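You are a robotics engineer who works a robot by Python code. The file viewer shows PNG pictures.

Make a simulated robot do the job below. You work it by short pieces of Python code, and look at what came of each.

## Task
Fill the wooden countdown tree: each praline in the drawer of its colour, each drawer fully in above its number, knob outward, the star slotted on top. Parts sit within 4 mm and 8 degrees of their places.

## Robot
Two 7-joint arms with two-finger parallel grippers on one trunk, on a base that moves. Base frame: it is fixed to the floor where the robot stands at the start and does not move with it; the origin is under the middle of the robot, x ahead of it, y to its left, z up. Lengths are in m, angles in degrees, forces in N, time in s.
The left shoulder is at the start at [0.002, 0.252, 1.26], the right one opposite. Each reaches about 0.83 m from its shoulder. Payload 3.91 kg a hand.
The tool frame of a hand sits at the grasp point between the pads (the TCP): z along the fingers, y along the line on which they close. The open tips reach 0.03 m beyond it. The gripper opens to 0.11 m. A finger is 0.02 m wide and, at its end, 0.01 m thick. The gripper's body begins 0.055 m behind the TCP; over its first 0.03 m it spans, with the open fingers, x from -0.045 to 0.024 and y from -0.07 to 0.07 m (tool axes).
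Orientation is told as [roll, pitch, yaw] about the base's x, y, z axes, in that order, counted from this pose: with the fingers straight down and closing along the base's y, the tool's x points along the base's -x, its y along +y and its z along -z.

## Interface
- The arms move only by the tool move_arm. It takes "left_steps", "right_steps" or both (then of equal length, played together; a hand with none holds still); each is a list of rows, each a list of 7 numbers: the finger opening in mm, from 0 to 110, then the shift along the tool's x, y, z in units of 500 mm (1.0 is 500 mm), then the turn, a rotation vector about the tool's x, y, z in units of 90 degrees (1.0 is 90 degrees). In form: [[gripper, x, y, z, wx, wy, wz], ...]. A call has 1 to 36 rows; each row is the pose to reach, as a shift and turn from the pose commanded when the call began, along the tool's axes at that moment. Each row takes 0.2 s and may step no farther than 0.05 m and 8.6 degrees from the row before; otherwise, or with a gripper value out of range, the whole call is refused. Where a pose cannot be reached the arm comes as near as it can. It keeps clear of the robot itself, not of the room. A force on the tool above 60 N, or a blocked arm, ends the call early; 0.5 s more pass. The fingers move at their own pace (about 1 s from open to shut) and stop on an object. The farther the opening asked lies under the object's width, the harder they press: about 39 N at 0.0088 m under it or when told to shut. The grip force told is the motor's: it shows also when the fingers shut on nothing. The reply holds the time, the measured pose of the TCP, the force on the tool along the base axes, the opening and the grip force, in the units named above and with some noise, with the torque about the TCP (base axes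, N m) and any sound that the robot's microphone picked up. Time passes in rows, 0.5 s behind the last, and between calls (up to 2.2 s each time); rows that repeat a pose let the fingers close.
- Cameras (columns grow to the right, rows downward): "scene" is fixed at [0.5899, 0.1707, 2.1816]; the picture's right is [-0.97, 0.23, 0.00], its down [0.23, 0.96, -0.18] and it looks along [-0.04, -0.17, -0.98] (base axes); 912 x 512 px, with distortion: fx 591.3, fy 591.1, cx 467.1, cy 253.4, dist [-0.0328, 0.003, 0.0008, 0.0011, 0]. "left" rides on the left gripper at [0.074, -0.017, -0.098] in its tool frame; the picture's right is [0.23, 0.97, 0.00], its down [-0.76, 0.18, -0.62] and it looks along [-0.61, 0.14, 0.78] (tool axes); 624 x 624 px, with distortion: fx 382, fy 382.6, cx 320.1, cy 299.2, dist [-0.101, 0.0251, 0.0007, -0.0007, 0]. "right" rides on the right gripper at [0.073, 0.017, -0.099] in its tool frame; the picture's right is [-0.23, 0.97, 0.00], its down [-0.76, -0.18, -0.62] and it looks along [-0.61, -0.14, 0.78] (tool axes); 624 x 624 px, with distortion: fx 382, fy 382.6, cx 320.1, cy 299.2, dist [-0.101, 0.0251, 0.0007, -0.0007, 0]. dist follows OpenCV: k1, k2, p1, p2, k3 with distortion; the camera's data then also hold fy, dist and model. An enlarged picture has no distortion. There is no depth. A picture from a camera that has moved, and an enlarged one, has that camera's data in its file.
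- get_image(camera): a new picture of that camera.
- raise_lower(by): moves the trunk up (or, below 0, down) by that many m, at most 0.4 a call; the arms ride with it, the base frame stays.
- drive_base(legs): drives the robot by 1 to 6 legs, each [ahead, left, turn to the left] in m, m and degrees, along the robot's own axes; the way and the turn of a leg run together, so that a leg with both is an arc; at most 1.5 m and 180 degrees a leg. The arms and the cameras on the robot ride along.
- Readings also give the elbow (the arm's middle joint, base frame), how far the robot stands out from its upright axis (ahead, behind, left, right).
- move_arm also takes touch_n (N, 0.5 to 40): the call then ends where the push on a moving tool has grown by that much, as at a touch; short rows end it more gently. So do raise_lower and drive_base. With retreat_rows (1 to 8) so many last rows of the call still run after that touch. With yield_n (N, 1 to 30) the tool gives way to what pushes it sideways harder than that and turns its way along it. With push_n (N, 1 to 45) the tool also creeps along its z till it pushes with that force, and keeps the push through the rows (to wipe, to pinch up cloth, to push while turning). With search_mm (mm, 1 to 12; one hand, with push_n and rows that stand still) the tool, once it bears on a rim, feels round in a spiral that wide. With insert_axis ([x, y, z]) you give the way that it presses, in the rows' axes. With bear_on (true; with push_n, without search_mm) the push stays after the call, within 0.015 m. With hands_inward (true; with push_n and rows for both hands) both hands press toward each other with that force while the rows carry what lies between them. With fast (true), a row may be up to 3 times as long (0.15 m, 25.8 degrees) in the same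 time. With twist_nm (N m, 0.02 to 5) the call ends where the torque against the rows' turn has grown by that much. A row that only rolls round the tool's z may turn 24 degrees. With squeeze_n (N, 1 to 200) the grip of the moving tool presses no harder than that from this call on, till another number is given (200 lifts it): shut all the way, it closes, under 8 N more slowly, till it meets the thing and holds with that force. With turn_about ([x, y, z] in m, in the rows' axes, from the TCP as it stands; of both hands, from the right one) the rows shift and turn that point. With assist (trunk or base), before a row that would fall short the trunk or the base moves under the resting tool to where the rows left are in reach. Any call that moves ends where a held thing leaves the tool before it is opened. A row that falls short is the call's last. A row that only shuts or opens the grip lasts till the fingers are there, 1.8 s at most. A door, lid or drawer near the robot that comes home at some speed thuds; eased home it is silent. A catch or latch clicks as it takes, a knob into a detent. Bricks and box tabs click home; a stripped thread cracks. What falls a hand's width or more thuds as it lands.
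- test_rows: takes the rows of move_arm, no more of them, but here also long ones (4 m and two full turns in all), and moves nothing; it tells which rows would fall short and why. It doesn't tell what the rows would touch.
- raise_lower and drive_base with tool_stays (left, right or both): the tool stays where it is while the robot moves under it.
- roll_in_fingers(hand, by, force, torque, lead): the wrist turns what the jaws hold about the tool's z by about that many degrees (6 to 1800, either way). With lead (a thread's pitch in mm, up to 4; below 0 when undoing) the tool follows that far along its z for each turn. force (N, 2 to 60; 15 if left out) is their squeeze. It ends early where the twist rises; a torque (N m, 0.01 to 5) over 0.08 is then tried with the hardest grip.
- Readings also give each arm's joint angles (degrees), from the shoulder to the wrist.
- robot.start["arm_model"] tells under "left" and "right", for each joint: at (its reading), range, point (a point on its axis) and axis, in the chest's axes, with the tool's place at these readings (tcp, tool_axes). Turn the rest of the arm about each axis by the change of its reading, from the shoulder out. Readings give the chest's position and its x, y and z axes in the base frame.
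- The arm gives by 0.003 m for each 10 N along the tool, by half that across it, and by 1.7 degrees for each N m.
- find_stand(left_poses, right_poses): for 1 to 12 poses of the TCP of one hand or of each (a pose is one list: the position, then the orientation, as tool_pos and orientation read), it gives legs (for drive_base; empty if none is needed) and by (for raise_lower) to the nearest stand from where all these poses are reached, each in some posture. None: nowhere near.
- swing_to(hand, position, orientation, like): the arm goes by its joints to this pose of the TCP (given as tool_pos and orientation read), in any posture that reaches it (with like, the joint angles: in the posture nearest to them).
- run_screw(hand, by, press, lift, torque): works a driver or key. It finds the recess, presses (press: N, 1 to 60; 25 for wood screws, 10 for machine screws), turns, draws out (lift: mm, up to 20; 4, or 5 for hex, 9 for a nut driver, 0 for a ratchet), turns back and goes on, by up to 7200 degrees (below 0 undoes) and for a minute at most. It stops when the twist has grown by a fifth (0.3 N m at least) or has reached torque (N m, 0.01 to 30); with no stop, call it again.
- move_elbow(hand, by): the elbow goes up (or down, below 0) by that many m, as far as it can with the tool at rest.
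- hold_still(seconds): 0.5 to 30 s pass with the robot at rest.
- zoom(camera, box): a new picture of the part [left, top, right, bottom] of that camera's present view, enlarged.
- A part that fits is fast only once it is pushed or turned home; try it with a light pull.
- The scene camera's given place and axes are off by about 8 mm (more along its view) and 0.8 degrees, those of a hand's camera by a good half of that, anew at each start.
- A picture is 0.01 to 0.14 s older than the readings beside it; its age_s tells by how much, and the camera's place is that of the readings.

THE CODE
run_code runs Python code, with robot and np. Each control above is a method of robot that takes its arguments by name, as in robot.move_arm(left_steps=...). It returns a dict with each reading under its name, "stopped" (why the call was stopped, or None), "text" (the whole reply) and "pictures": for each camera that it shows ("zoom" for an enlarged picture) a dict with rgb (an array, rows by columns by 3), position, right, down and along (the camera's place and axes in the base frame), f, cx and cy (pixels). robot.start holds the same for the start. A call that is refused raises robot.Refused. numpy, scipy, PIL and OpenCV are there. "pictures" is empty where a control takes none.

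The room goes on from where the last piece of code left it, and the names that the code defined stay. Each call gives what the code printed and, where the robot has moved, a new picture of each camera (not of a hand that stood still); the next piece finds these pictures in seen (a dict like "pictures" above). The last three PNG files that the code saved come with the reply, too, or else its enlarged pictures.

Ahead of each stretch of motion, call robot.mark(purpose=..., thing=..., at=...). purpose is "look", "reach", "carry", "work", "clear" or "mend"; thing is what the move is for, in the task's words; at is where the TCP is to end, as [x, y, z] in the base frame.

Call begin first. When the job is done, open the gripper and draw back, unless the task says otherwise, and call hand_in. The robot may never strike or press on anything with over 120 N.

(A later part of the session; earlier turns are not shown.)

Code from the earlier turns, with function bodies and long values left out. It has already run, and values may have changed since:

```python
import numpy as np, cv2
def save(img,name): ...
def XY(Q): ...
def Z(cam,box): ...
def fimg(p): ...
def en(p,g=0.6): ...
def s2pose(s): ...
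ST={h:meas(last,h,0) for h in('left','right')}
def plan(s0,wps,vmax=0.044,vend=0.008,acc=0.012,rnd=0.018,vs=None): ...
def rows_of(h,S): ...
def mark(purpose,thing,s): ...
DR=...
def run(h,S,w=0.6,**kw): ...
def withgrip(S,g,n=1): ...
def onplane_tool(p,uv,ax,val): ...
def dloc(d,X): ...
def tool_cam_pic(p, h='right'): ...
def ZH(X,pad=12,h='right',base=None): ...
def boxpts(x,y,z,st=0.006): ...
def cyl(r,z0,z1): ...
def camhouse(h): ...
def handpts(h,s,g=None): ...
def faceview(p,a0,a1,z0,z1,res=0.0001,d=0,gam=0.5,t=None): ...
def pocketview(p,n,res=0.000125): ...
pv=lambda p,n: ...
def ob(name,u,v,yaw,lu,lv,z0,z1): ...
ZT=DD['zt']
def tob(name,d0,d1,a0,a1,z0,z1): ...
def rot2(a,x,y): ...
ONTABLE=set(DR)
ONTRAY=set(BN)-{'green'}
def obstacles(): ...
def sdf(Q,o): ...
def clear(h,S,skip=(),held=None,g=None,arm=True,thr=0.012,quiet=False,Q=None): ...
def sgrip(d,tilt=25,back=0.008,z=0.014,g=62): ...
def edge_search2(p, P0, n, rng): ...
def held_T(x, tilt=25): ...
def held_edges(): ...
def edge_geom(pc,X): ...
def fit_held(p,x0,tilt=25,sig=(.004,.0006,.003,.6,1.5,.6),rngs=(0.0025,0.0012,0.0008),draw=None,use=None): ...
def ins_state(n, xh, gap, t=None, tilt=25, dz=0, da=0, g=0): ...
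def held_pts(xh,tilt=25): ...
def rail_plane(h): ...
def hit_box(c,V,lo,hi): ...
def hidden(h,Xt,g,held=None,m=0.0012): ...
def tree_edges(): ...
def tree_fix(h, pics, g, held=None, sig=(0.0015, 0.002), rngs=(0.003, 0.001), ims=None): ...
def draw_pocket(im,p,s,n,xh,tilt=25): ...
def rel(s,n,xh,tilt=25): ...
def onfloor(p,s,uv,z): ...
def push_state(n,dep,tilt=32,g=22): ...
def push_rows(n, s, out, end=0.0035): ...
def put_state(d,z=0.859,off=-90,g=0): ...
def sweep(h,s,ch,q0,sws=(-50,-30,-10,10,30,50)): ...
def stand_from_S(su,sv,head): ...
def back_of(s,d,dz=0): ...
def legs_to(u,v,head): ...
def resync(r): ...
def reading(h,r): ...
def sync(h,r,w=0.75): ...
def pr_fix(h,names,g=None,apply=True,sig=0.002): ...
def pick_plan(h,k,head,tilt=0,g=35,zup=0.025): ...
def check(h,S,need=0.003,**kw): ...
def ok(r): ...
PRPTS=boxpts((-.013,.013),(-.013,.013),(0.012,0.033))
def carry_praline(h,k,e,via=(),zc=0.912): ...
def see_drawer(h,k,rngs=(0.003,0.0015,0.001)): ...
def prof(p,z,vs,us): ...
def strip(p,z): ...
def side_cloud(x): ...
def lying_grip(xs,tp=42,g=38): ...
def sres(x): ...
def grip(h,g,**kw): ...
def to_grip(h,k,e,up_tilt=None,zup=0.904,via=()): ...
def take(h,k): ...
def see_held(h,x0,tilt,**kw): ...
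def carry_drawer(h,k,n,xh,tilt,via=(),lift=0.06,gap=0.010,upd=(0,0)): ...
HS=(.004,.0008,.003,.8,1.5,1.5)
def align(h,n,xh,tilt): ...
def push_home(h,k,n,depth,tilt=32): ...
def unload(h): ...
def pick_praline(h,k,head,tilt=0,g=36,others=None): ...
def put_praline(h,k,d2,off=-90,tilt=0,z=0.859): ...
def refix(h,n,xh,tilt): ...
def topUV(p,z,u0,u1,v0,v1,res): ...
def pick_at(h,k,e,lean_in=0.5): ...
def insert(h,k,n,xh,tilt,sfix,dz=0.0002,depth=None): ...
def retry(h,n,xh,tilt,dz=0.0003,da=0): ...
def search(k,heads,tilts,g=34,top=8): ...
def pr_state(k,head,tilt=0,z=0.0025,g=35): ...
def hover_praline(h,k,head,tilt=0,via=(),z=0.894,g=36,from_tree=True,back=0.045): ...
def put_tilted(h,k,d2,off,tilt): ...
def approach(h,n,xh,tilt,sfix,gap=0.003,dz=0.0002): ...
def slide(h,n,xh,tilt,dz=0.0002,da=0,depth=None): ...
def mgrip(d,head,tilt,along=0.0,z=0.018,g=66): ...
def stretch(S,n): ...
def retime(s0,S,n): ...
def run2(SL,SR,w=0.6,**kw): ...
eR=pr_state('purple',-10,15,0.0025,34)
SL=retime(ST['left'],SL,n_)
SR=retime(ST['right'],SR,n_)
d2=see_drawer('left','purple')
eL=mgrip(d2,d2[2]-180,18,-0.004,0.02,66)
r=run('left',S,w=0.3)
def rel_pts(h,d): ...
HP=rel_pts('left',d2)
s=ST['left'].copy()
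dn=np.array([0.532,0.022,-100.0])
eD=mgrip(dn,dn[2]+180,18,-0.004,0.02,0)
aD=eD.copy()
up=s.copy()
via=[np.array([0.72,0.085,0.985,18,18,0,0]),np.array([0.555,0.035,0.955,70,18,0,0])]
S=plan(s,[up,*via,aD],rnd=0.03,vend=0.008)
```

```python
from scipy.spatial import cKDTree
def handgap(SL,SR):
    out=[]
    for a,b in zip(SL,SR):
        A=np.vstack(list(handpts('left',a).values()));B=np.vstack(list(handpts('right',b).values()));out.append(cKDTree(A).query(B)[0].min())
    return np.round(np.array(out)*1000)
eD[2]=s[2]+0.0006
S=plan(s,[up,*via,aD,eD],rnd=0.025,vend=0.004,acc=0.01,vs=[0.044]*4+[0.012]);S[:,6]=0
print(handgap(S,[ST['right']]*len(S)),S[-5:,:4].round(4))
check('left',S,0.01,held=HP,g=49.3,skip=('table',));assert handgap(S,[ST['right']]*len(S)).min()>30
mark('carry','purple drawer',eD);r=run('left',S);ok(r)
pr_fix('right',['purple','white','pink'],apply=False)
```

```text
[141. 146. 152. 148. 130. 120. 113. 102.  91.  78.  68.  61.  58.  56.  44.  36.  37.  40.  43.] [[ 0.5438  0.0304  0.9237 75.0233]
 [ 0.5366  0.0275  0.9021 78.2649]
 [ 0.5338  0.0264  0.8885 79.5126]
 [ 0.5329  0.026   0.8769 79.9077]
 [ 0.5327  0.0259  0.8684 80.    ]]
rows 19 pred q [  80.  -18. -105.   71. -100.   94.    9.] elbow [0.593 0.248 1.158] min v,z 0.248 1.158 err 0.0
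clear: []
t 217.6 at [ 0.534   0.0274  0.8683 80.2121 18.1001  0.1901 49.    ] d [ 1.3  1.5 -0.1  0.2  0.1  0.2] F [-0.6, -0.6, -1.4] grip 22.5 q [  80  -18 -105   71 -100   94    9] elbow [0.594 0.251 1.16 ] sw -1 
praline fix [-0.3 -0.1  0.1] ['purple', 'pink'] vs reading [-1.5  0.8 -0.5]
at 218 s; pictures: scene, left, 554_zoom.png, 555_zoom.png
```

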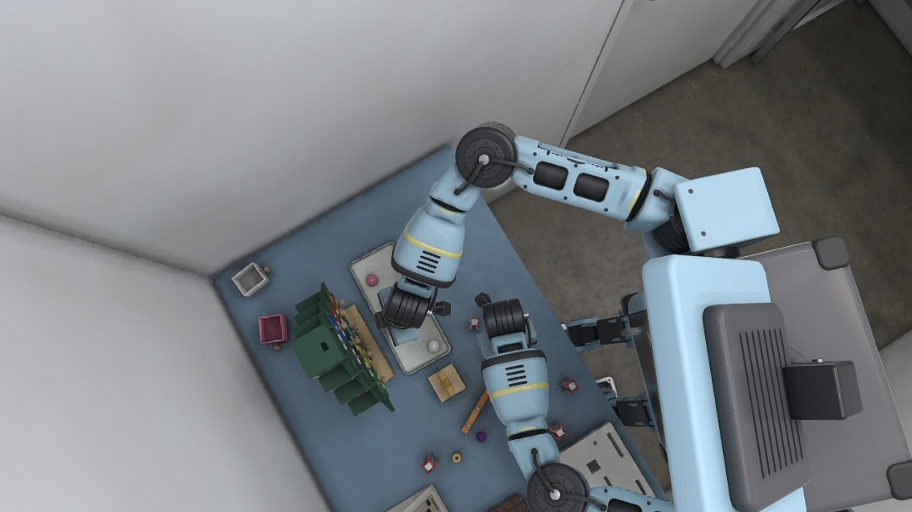

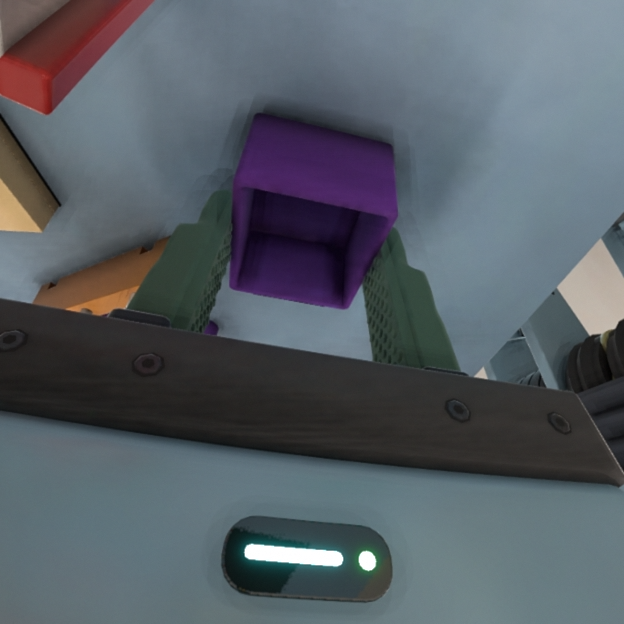

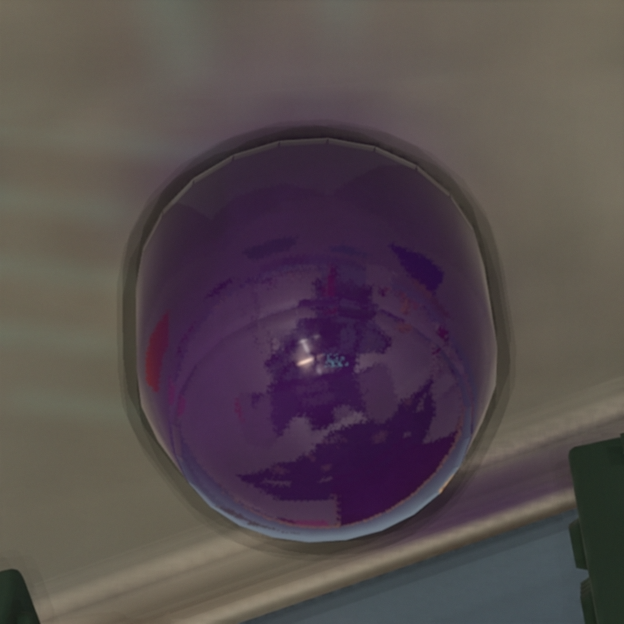

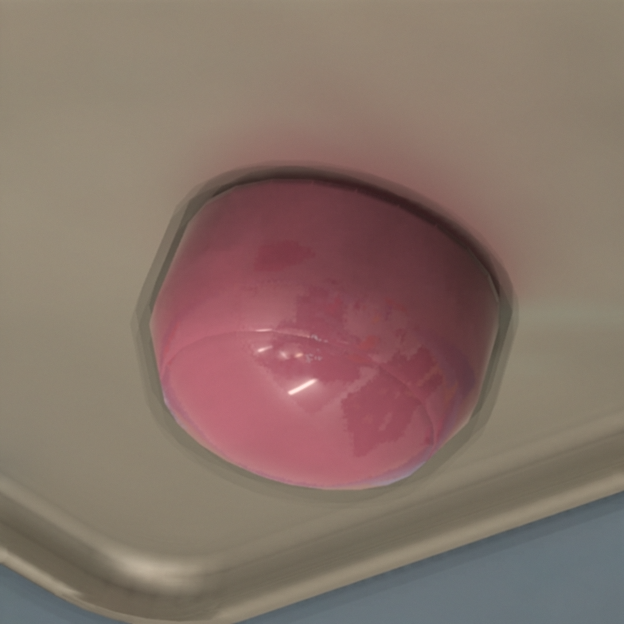

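```python
DR['purple']=np.array([0.5328,0.0228,-99.9]);ONTABLE.add('purple')
a=eR.copy();a[2]=0.884;a[:2]+=rot2(eR[3],-(a[2]-eR[2])*np.tan(np.radians(eR[4]))*0.5,0)
SR=plan(ST['right'],[a,eR],rnd=0.005,vmax=0.011,vend=0.004);SR[:,6]=34;check('right',SR,0.002)
SL=np.tile(ST['left'],(len(SR),1));SL[:,6]=62
mark('reach','purple praline',eR);r=run2(SL,SR,w=0.2);ok(r)
r=grip('right',0,squeeze_n=10);ok(r);assert 0.0245<r['right_grip_width']<0.028;ONTRAY.discard('purple')
s=ST['left'].copy();up=s.copy();up[2]=0.965;up[1]+=0.012;park=np.array([0.67,0.34,1.03,80,18,0,62])
SL=plan(s,[up,park],rnd=0.025,vend=0.012);SL[:,6]=62
e=put_state(DR['purple'],0.862,90);e[4]=15;s=ST['right'].copy();up=s.copy();up[2]=0.915;up[0]-=0.006;a=e.copy();a[2]=0.925;b=e.copy();b[2]=0.896
SR=plan(s,[up,np.array([0.625,-0.045,0.945,-10,15,0,0]),a,b],rnd=0.016,vend=0.007,acc=0.01);SR[:,6]=0
print(len(SL),len(SR));n_=len(SL)+3
SL=stretch(SL,n_);SR=retime(ST['right'],SR,n_)
print(clear('left',SL,thr=0.025),clear('right',SR,thr=0.025,g=26.4,held=PRPTS,skip=('table',)),handgap(SL,SR))
print(robot.test_rows(left_steps=rows_of('left',SL),right_steps=rows_of('right',SR))['text'])
```

```text
rows 4 pred q [  96.   34. -122.   85. -102.   47. -127.] elbow [ 0.435 -0.268  1.235] min v,z -0.275 1.235 err 0.0
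clear: [('fing-Ppurple', 3.8, 3), ('fing-table', 7.2, 3), ('fing-rimB', 8.0, 3)]
left t 218.7 at [ 0.5342  0.0276  0.8682 80.1118 18.0001  0.1902 61.9   ] d [ 0.8  1.1 -0.3  0.  -0.1  0.1] F [-0.2, 0.6, -1.0] q [  80  -18 -105   71 -100   94    9] elbow [0.593 0.25  1.162]
right t 218.7 at [  0.7251  -0.1579   0.8582 -10.0724  15.0002   0.2898  34.6   ] d [ 1.7 -0.2  0.3 -0.1  0.   0.3] F [-0.2, 0.7, -0.1] q [  96   33 -123   84 -101   47 -128] elbow [ 0.435 -0.267  1.236]
t 220.1 at [  0.7252  -0.1582   0.8586 -10.0982  15.0001   0.1932  25.9   ] d [ 1.6 -0.5  1.  -0.1  0.   0.1] F [0.4, -0.3, -0.3] grip 10.3 q [  96   33 -123   84 -101   47 -128] elbow [ 0.437 -0.264  1.237] sw 26 {'left_mean force': [0.15, 0.24, 0.04], 'right_mean force': [0.05, 0.28, -0.03]}
12 11
rows 15 pred q [ 99.  44. -95. 123. -93. 104.  -4.] elbow [0.661 0.581 1.262] min v,z 0.251 1.169 err 0.0
clear: [('fing-Dpurple', 5.7, 0)]
rows 15 pred q [  99.   28. -124.  132. -129.   69.  -72.] elbow [ 0.459 -0.241  1.251] min v,z -0.281 1.244 err 0.0
clear: [('held-Dpurple', 5.4, 14), ('fing-Dpurple', 9.1, 14), ('held-rimB', 13.5, 0), ('fing-rimB', 16.3, 0), ('fing-cane3', 17.4, 8), ('held-cane3', 24.1, 8), ('held-foot', 24.4, 0)]
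0.005650377091017057 0.0054192406699637916 [ 39.  44.  51.  42.  39.  50.  61.  75.  99. 131. 159. 178. 184. 189. 193.]
every row is in reach
at 220 s; pictures: scene, right, left
```

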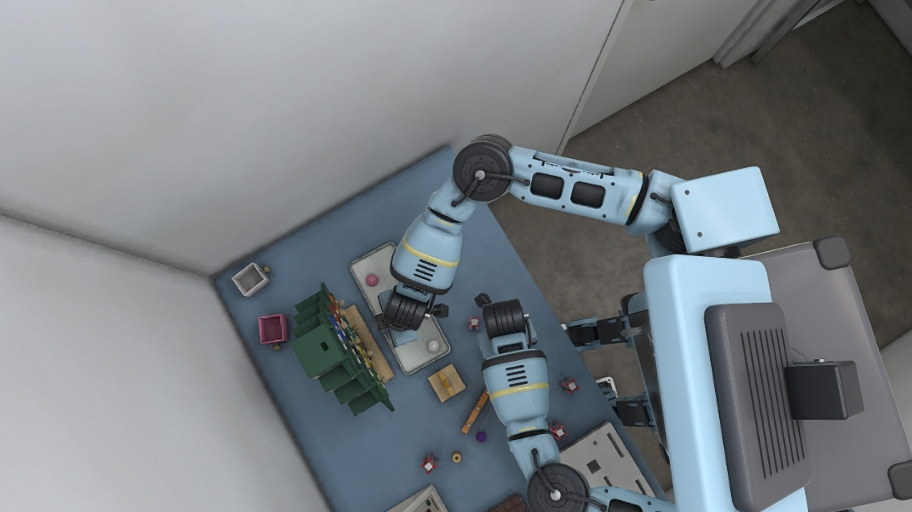

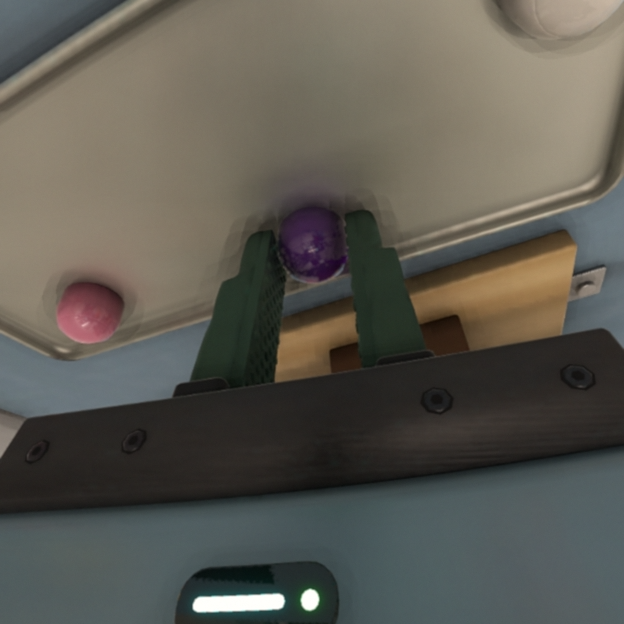

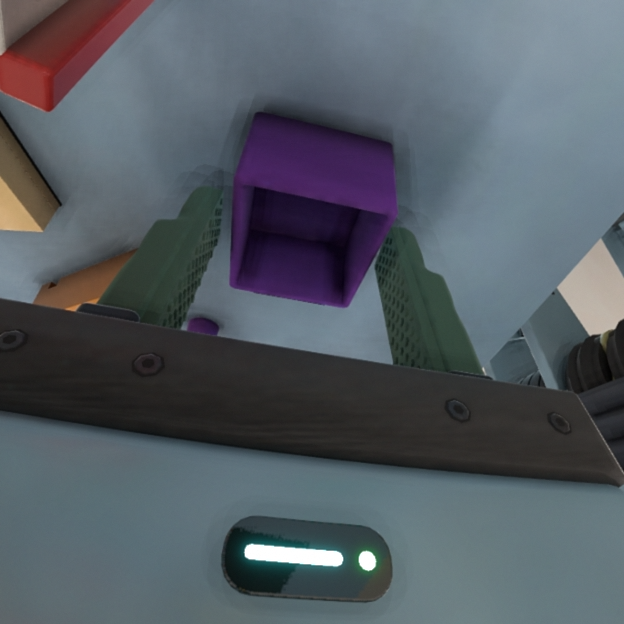

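```python
SL0=SL[:12];SRp=plan(ST['right'],[up,np.array([0.625,-0.045,0.945,-10,15,0,0]),a,b],rnd=0.016,vend=0.007,acc=0.01,vs=[0.011,0.036,0.04,0.03]);SRp[:,6]=0
SL=stretch(SL0,len(SRp));print(len(SRp),handgap(SL,SRp))
assert clear('right',SRp,thr=0.02,g=26.4,held=PRPTS,skip=('table',))>0.004 and 'every row' in robot.test_rows(left_steps=rows_of('left',SL),right_steps=rows_of('right',SRp))['text']
mark('carry','purple praline',e);r=run2(SL,SRp);ok(r);print(r['right_grip_width'])
d2=see_drawer('right','purple')
```

```text
15 [ 40.  47.  62.  68.  81. 103. 117. 126. 137. 149. 162. 175. 179. 188. 193.]
rows 15 pred q [  99.   27. -125.  132. -129.   68.  -71.] elbow [ 0.46  -0.24   1.252] min v,z -0.281 1.244 err 0.0
clear: [('held-Dpurple', 5.4, 14), ('fing-Dpurple', 9.1, 14), ('held-rimB', 12.7, 0), ('fing-rimB', 15.6, 0), ('fing-cane3', 18.1, 10)]
left t 223.5 at [ 0.6689  0.3408  1.0302 80.1118 18.0001  0.1902 61.9   ] d [-1.1  0.8  0.2  0.1  0.   0.2] F [0.2, -1.2, -0.6] q [102  44 -99 123 -91 102  -4] elbow [0.661 0.579 1.274]
right t 223.5 at [  0.5309   0.0215   0.8954 -10.0982  15.0001   0.1932  25.9   ] d [-1.9 -1.3 -0.6 -0.2  0.   0.2] F [0.4, -0.4, 0.4] q [  99   28 -124  132 -129   69  -72] elbow [ 0.455 -0.242  1.249]
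0.0259
purple [  0.5339   0.022  -99.7832] n 80 med|r| 0.13
  shift [ 1.1 -0.8  0.1]
at 224 s; pictures: scene, right, left, a.png
```

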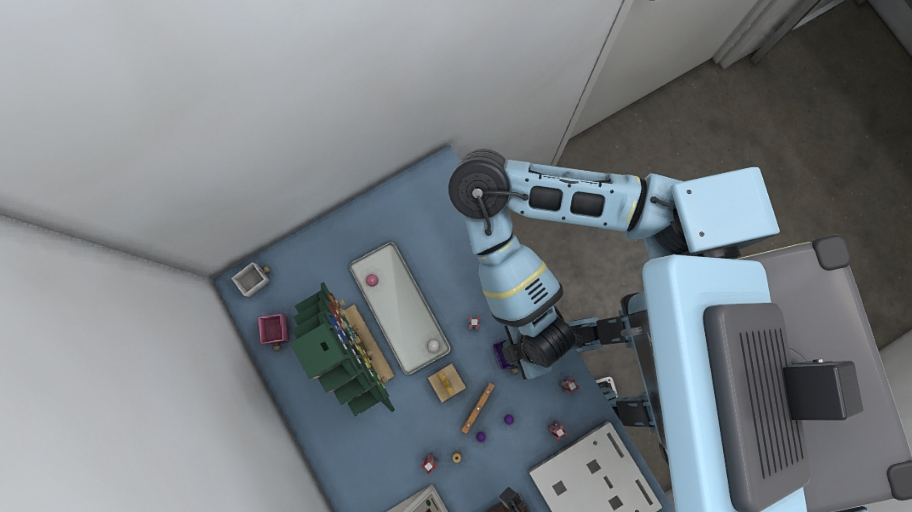

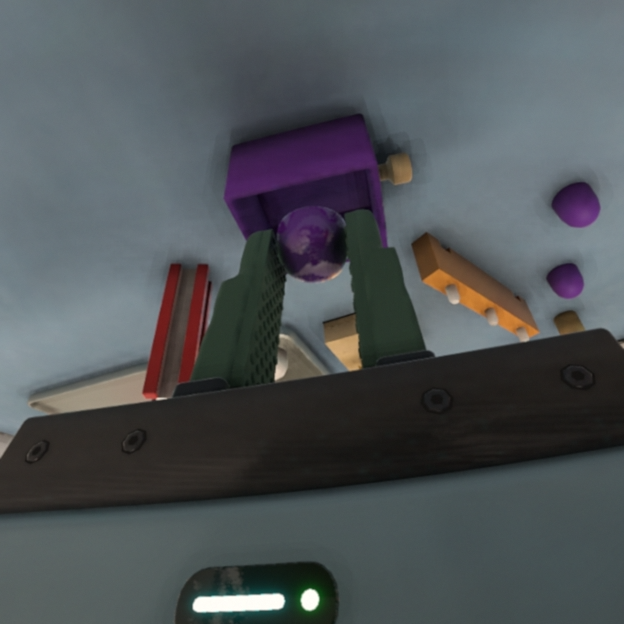

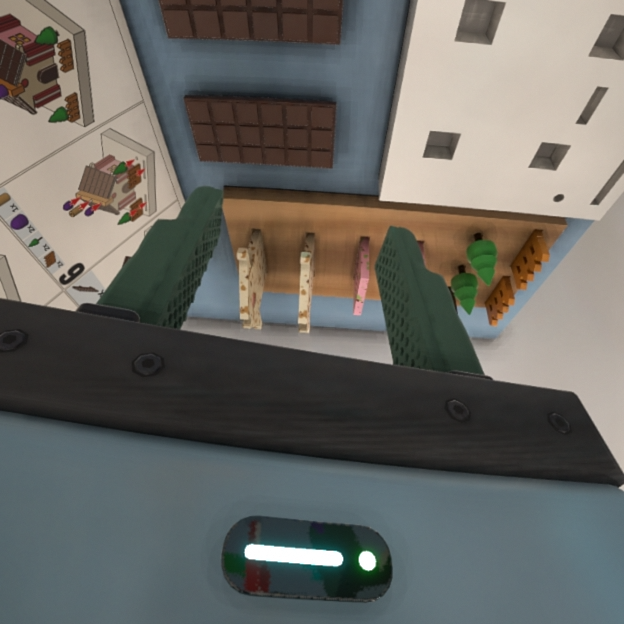

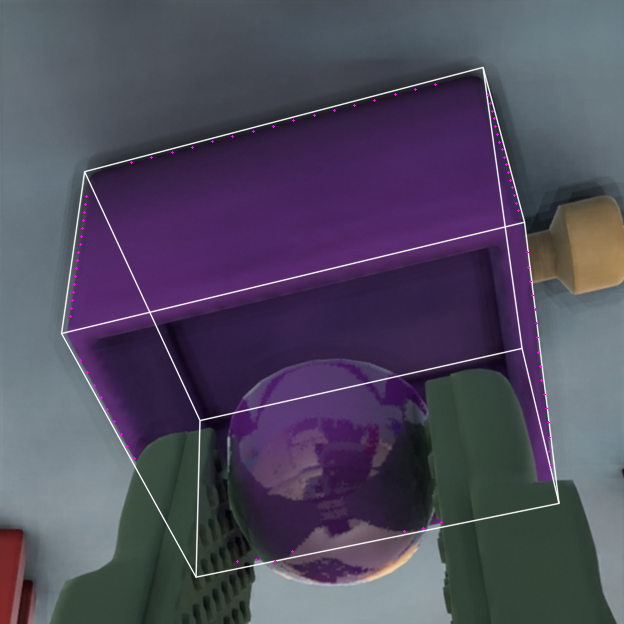

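```python
put_tilted('right','purple',d2,90,15)
TILT=25;e=sgrip(DR['purple'],TILT,0.0085,0.014)
s=ST['right'].copy();up=s.copy();up[2]=0.904;pre=e.copy();pre[2]=0.902;pre[:2]+=rot2(e[3],-0.008,0)
S=plan(s,[up,pre,e],rnd=0.010,vend=0.005,vs=[0.017,0.044,0.018]);S[:,6]=e[6];i0=int(np.argmax(S[:,2]>0.897))+3;S[:i0,6]=s[6]
print(len(S),i0);clear('right',S[i0-3:],thr=0.025);print(handgap([ST['left']]*len(S),S),robot.test_rows(right_steps=rows_of('right',S))['text'])
```

```text
t 224.8 at [ 0.5386  0.0218  0.864  -9.6522 14.8003 -0.3867 25.9   ] d [ 1.8  0.3  1.2  0.1 -0.2 -0.4] F [0.4, 1.2, -0.4] grip 10.7 q [  95   27 -126  128 -132   67  -73] elbow [ 0.46  -0.24   1.225] sw 18 
t 225.3 at [ 0.5384  0.0217  0.8639 -9.6986 14.9001  0.1933 30.    ] d [ 1.2  0.2  1.1  0.  -0.1  0.3] F [0.0, 0.5, -0.6] grip 0.0 q [  95   27 -126  128 -132   67  -73] elbow [ 0.458 -0.239  1.226] sw 18 {'left_mean force': [-0.15, -0.18, -0.06], 'right_mean force': [-0.11, -0.3, 0.18]}
18 5
rows 16 pred q [  81.   12. -109.  107. -111.   99.    4.] elbow [ 0.495 -0.154  1.155] min v,z -0.242 1.155 err 0.0
clear: [('fing-Dpurple', 6.0, 15), ('fing-table', 9.8, 15), ('fing-bar', 18.3, 15), ('fing-Kpurple', 24.0, 15)]
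[193. 191. 186. 183. 177. 169. 160. 150. 139. 126. 113.  98.  83.  69.  59.  58.  65.  71.] every row is in reach
at 225 s; pictures: scene, right
```

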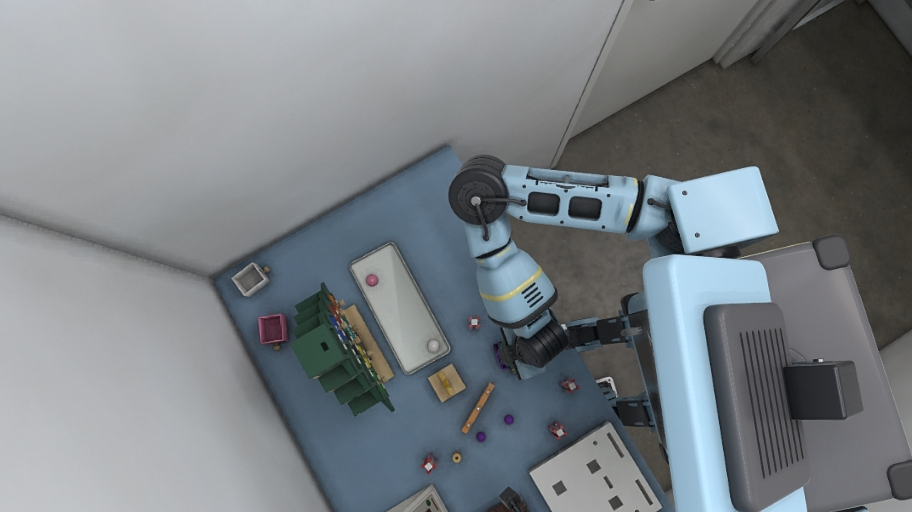

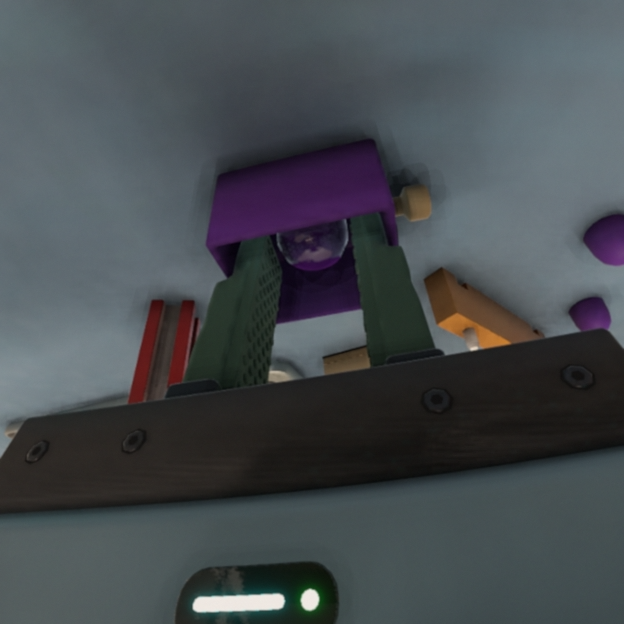

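```python
to_grip('right','purple',e)
d3=see_drawer('right','purple')
take('right','purple')
xh0,im=see_held('right',[0.008,0,0.014,0,0,0],TILT,sig=HS);save(im[::-1,::-1],'a.png')
```

```text
rows 16 pred q [  81.   12. -109.  107. -111.   99.    4.] elbow [ 0.495 -0.154  1.155] min v,z -0.242 1.155 err 0.0
clear: [('fing-Dpurple', 6.0, 15), ('fing-table', 9.8, 15)]
18 5 every row is in reach
t 229.3 at [  0.5375   0.0416   0.862  -99.75    25.5      0.      61.8   ] d [ 0.2 -0.6 -0.1  0.   0.5  0. ] F [-0.8, 0.0, -0.1] grip 0.1 q [  84   10 -112  106 -108   96    5] elbow [ 0.503 -0.148  1.174] sw 6 
purple [   0.5327    0.022  -100.0757] n 90 med|r| 0.1
  shift [-1.2  0.  -0.3]
t 230.4 at [  0.5375   0.0416   0.8621 -99.7077  25.       0.0906  49.3   ] d [-0.2 -0.3  0.6  0.  -0.3  0.1] F [-0.4, -0.1, -0.2] grip 19.1 q [  84   10 -112  107 -108   96    5] elbow [ 0.501 -0.15   1.171] sw 6 {'left_mean force': [-0.13, 0.07, 0.0], 'right_mean force': [0.22, -0.02, 0.17]}
held [ 8.39  0.01 13.27 -0.17  0.63 -0.92] edges [(22, -0.02, 0.02), (14, 0.06, 0.04), (14, 0.06, 0.03), (14, 0.01, 0.02), (8, -0.07, 0.02), (8, -0.08, 0.07)]
at 230 s; pictures: scene, right, a.png
```

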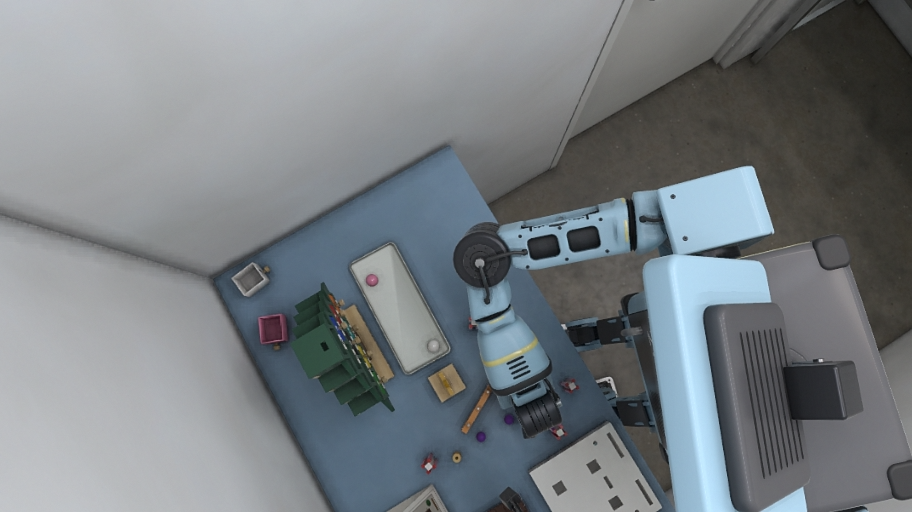

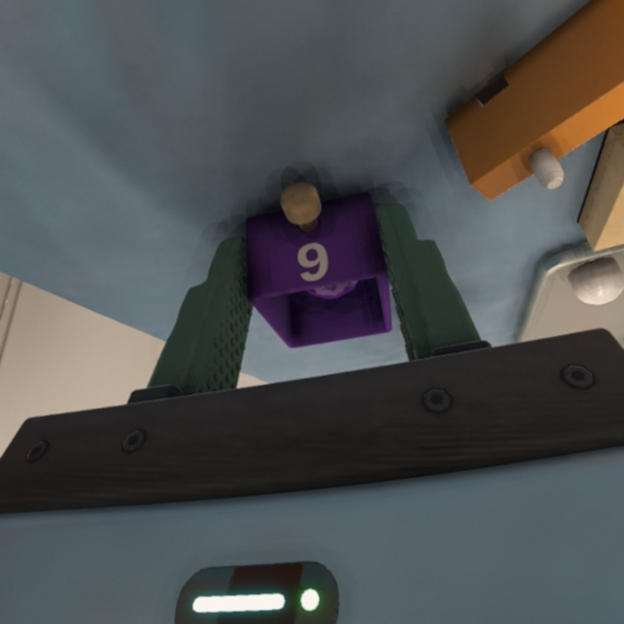

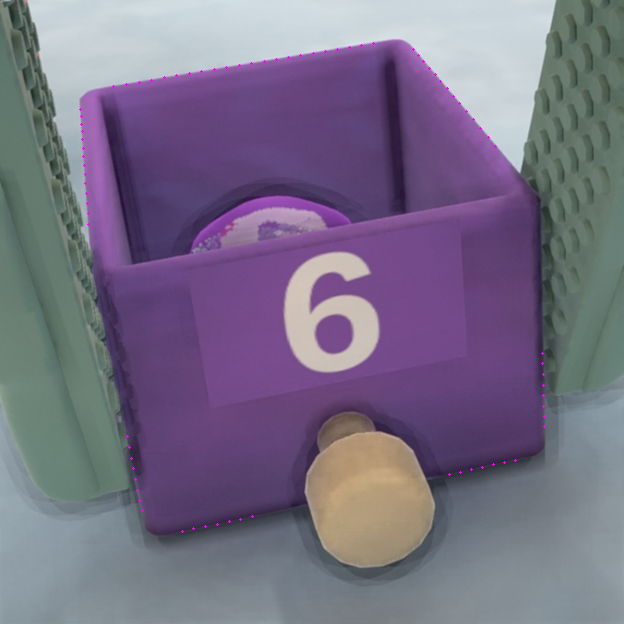

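```python
h='right';n=6;s=ST[h].copy();e=ins_state(n,xh0,0.008,tilt=TILT);mid=ins_state(n,xh0,0.05,tilt=TILT);mid[2]+=0.003;up=s.copy();up[2]+=0.09;up[1]-=0.008;up[3]+=6
S=plan(s,[up,mid,e],rnd=0.025,vend=0.006,acc=0.008);S[:,6]=0
m=clear(h,S,held=held_pts(xh0,TILT),g=49.3,skip=('table',),thr=0.025);hg=handgap([ST['left']]*len(S),S);print(hg)
t=robot.test_rows(right_steps=rows_of('right',np.vstack([S,plan(e,[ins_state(n,xh0,-0.036,tilt=TILT),push_state(n,0,32)])])))['text'];print(t)
assert m>0.006 and hg.min()>35 and 'every row' in t
mark('carry','purple drawer',ins_state(n,xh0,-0.036,tilt=TILT));r=run(h,S);ok(r)
xh,sfix=align('right',6,xh0,TILT)
```

```text
rows 19 pred q [ 114.   46. -100.  100.  -93.   69. -144.] elbow [ 0.373 -0.306  1.326] min v,z -0.322 1.181 err 0.0
clear: [('held-row3', 7.3, 18), ('held-wing31', 7.3, 18), ('held-wing32', 7.3, 18), ('held-wing33', 7.3, 18), ('held-row2', 7.3, 18), ('held-wing30', 7.8, 18), ('held-wing23', 18.1, 18)]
[ 66.  65.  73.  87. 100. 108. 117. 130. 147. 168. 189. 208. 229. 250. 271. 289. 297. 297. 297.]
every row is in reach
t 234.7 at [ 0.7368 -0.1482  1.1359  1.726  26.1006  0.3592 49.3   ] d [ 1.5 -0.1  2.3 -0.1  0.5  0.2] F [0.1, -0.1, -0.8] grip 18.6 q [ 115   46 -101  100  -93   68 -143] elbow [ 0.372 -0.306  1.327] sw 8 
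held [ 9.35  0.13 12.67 -0.26  0.63 -0.87] edges [(22, -0.02, 0.04), (14, 0.1, 0.08), (14, 0.06, 0.05), (14, 0.01, 0.05), (8, -0.12, 0.22), (8, -0.15, 0.14)]
tree fix mm [0.07 0.18 1.01] deg [ 0.02 -0.13 -0.05] sd [0.09 0.06 0.05] labels [1, 2, 3, 4, 5, 7, 8, 9, 10] n 350 med|r| 0.025 worst edge 0.2
rear end rel. pocket (depth,left,up; roll,pitch,yaw) [-8.06 -0.02  2.37  0.02 -0.4  -0.08] vs reading [-0.4  0.2 -0.9]
at 235 s; pictures: scene, right, a.png
```

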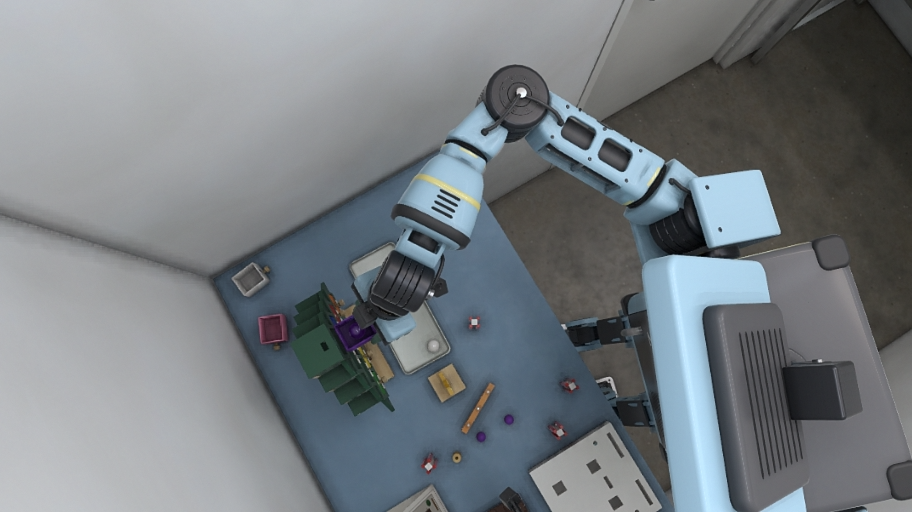

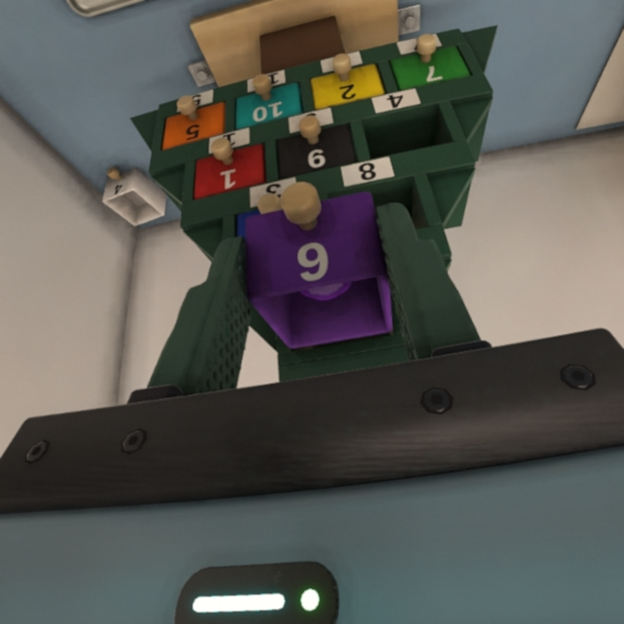

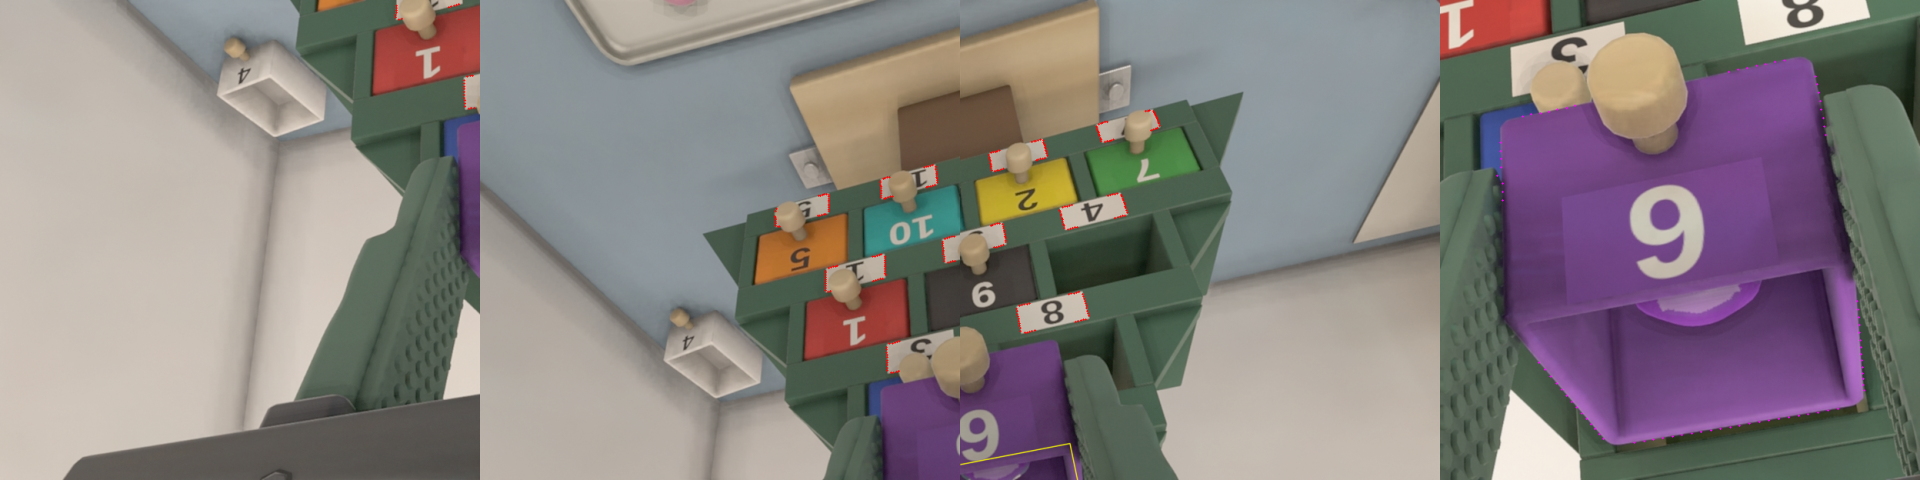

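```python
approach('right',6,xh,TILT,sfix,dz=0.0006)
```

```text
t 235.5 at [ 0.7417 -0.1479  1.1339  1.7361 25.5001  0.1805 49.3   ] d [ 0.4  0.1  0.4 -0.1 -0.1 -0.1] F [0.1, -0.4, -0.2] grip 18.6 q [ 115   45 -101   98  -92   69 -144] elbow [ 0.377 -0.305  1.328] sw 8 
tree fix mm [-0.53  0.57 -0.2 ] deg [-0.17  0.28 -0.13] sd [0.07 0.05 0.04] labels [1, 2, 3, 4, 5, 7, 8, 9, 10] n 485 med|r| 0.023 worst edge 0.08
rel [-3.63  0.38  0.1  -0.16  0.28 -0.13]
at 236 s; pictures: scene, right, 592_zoom.png, 593_zoom.png, 594_zoom.png
```

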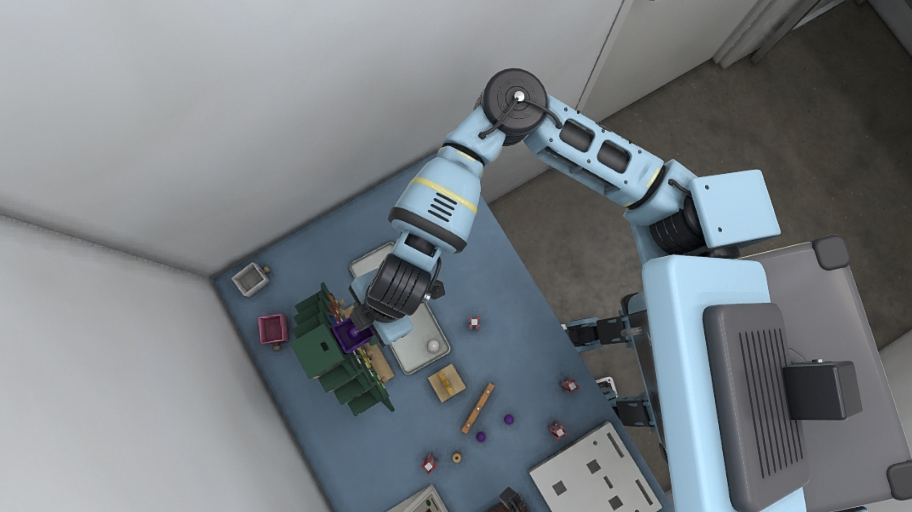

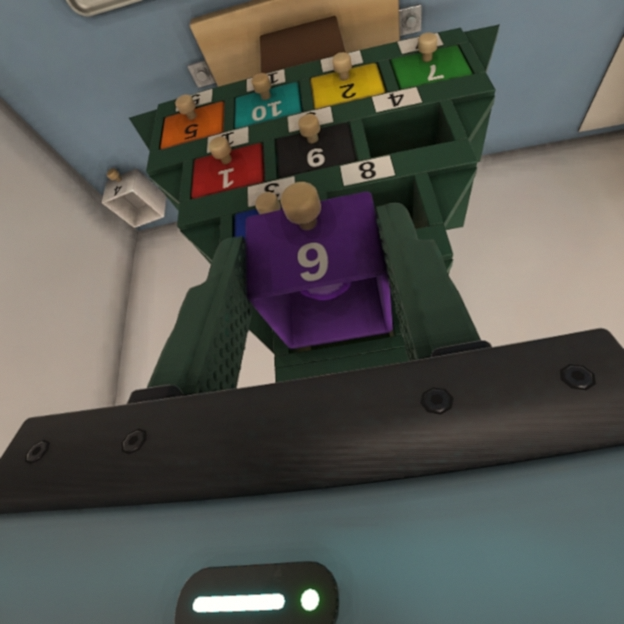

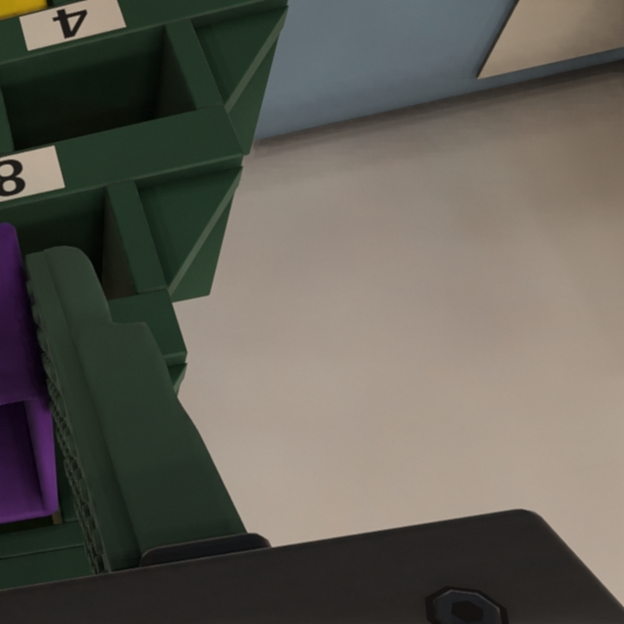

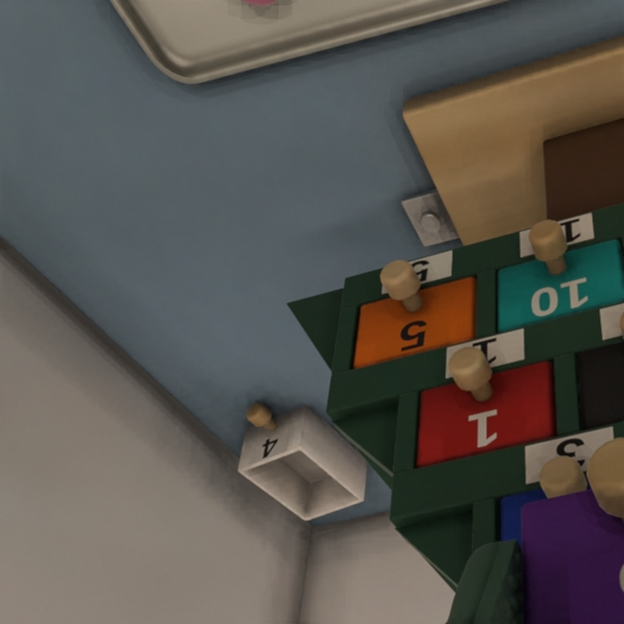

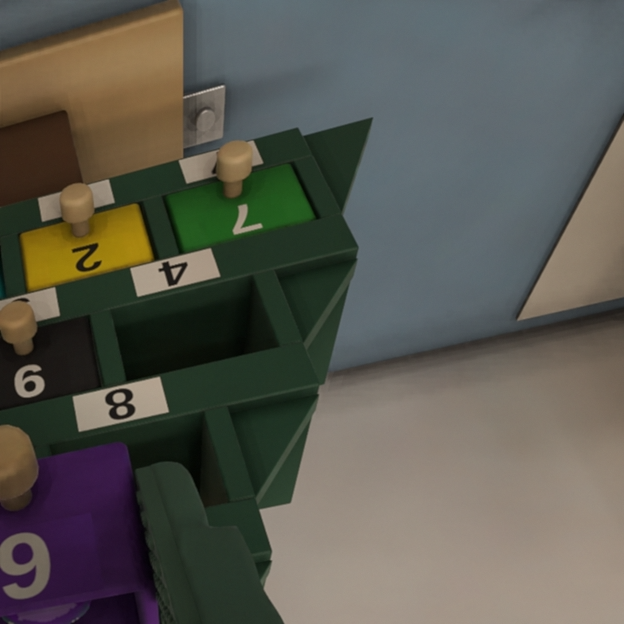

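```python
dep=slide('right',6,xh,TILT,dz=0.0001,da=0.0001)
```

```text
clear: [('fing-wing32', 2.8, 0), ('fing-row3', 2.9, 0), ('fing-wing31', 5.7, 0), ('fing-wing33', 6.7, 0)]
t 237.6 at [ 0.7779 -0.1457  1.1357  1.9083 25.5012  0.5415 49.3   ] d [-1.8  1.7  3.1  0.1 -0.1  0.3] F [0.0, -0.5, -0.9] grip 19.5 q [ 114   39 -101   88  -90   67 -148] elbow [ 0.406 -0.286  1.33 ] sw 9 
tree fix mm [-1.13  0.39  1.43] deg [0.18 0.09 0.16] sd [0.07 0.04 0.05] labels [1, 2, 3, 4, 5, 7, 8, 9, 10] n 390 med|r| 0.019 worst edge 0.11
rel [34.31  0.74  1.03  0.18  0.09  0.16]
at 238 s; pictures: scene, right, 600_zoom.png, 601_zoom.png, 602_zoom.png
```

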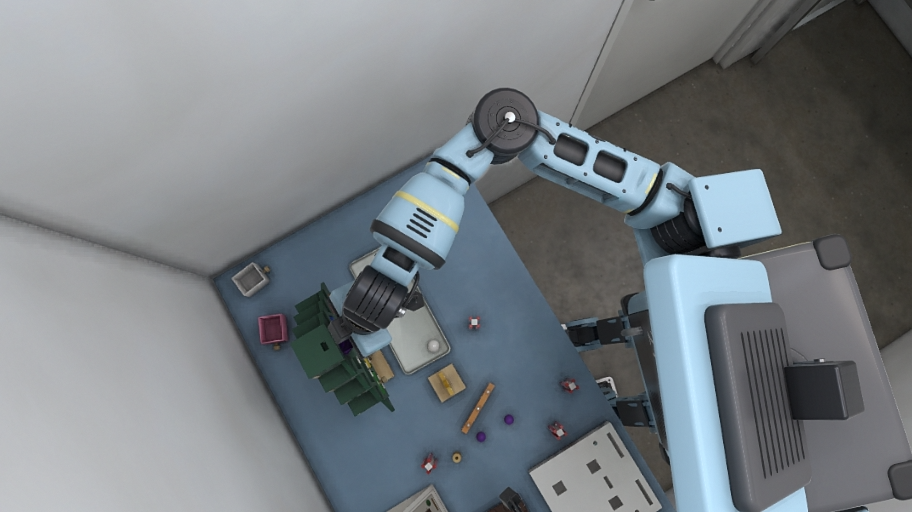

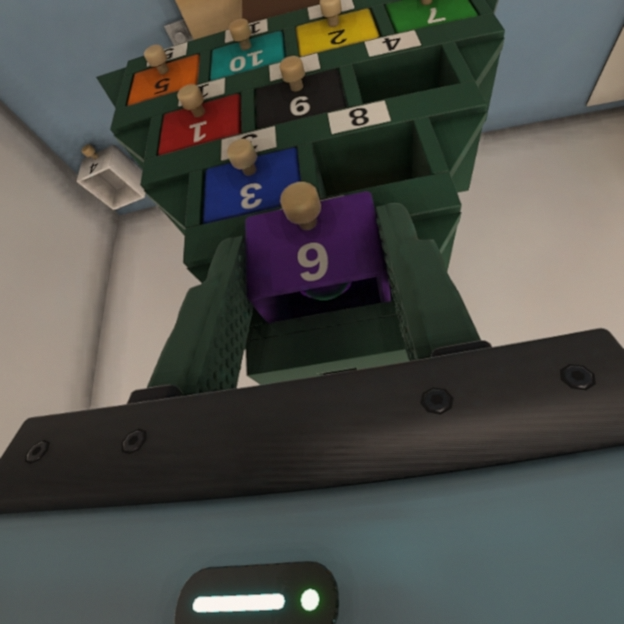

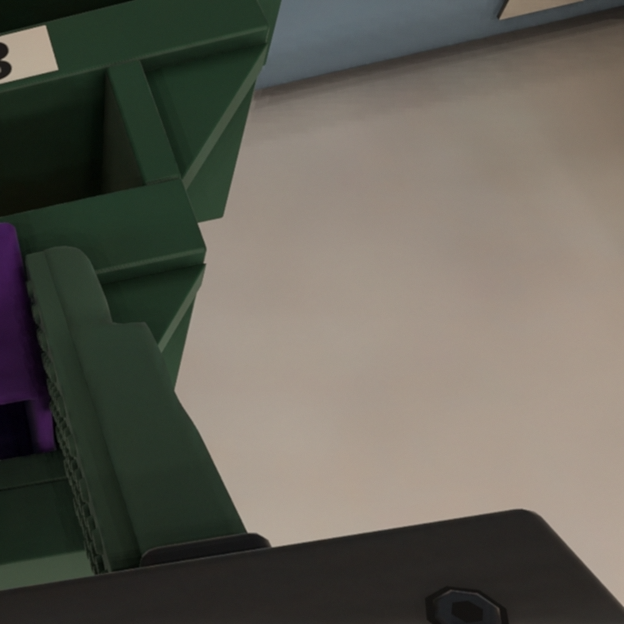

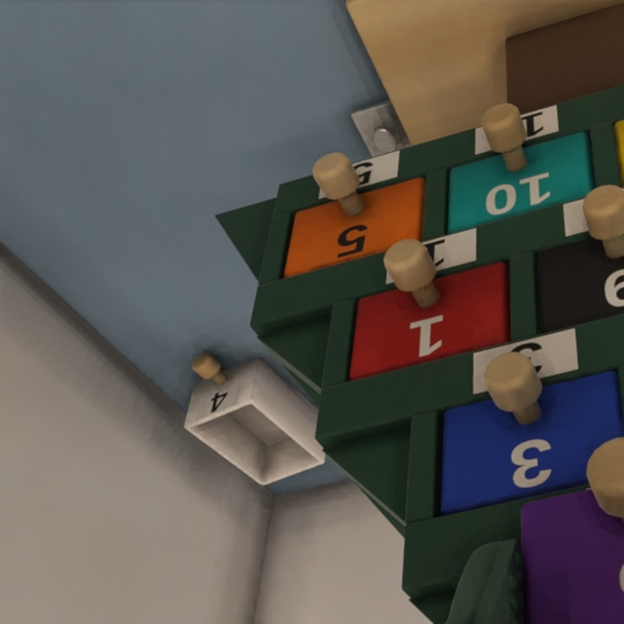

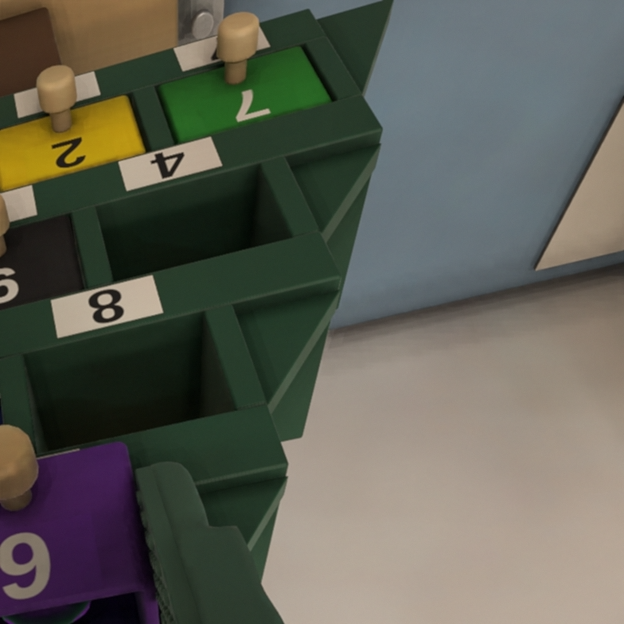

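```python
ztop1=tool_cam_pic(Z('right',[240,290,430,400]))
push_home('right','purple',6,dep,tilt=32)
ztop2=tool_cam_pic(Z('right',[220,260,460,420]))
save(np.hstack([en(ztop1),en(ztop2)])[::-1,::-1],'b.png')
```

```text
t 239.3 at [ 0.7564 -0.1465  1.1342  1.203  32.      0.0848 56.3   ] d [0.4 1.2 1.5 0.3 0.  0.1] F [-0.2, 0.2, 0.2] grip 0.0 q [ 114   46 -102  100  -99   62 -140] elbow [ 0.376 -0.303  1.325] sw 9 
tree fix mm [-0.91  0.64  0.25] deg [-0.    0.04  0.14] sd [0.08 0.04 0.05] labels [1, 2, 3, 4, 5, 6, 8, 9, 10] n 326 med|r| 0.023 worst edge 0.16
t 243.2 stopped in row 10 (right hand): the force on the tool changed by as much as was asked; the commanded pose now lies on the row's line, as far along as the tool got F [-3.0, -2.0, -0.8] corner depth -0.15
at 243 s; pictures: scene, right, a.png, b.png
```

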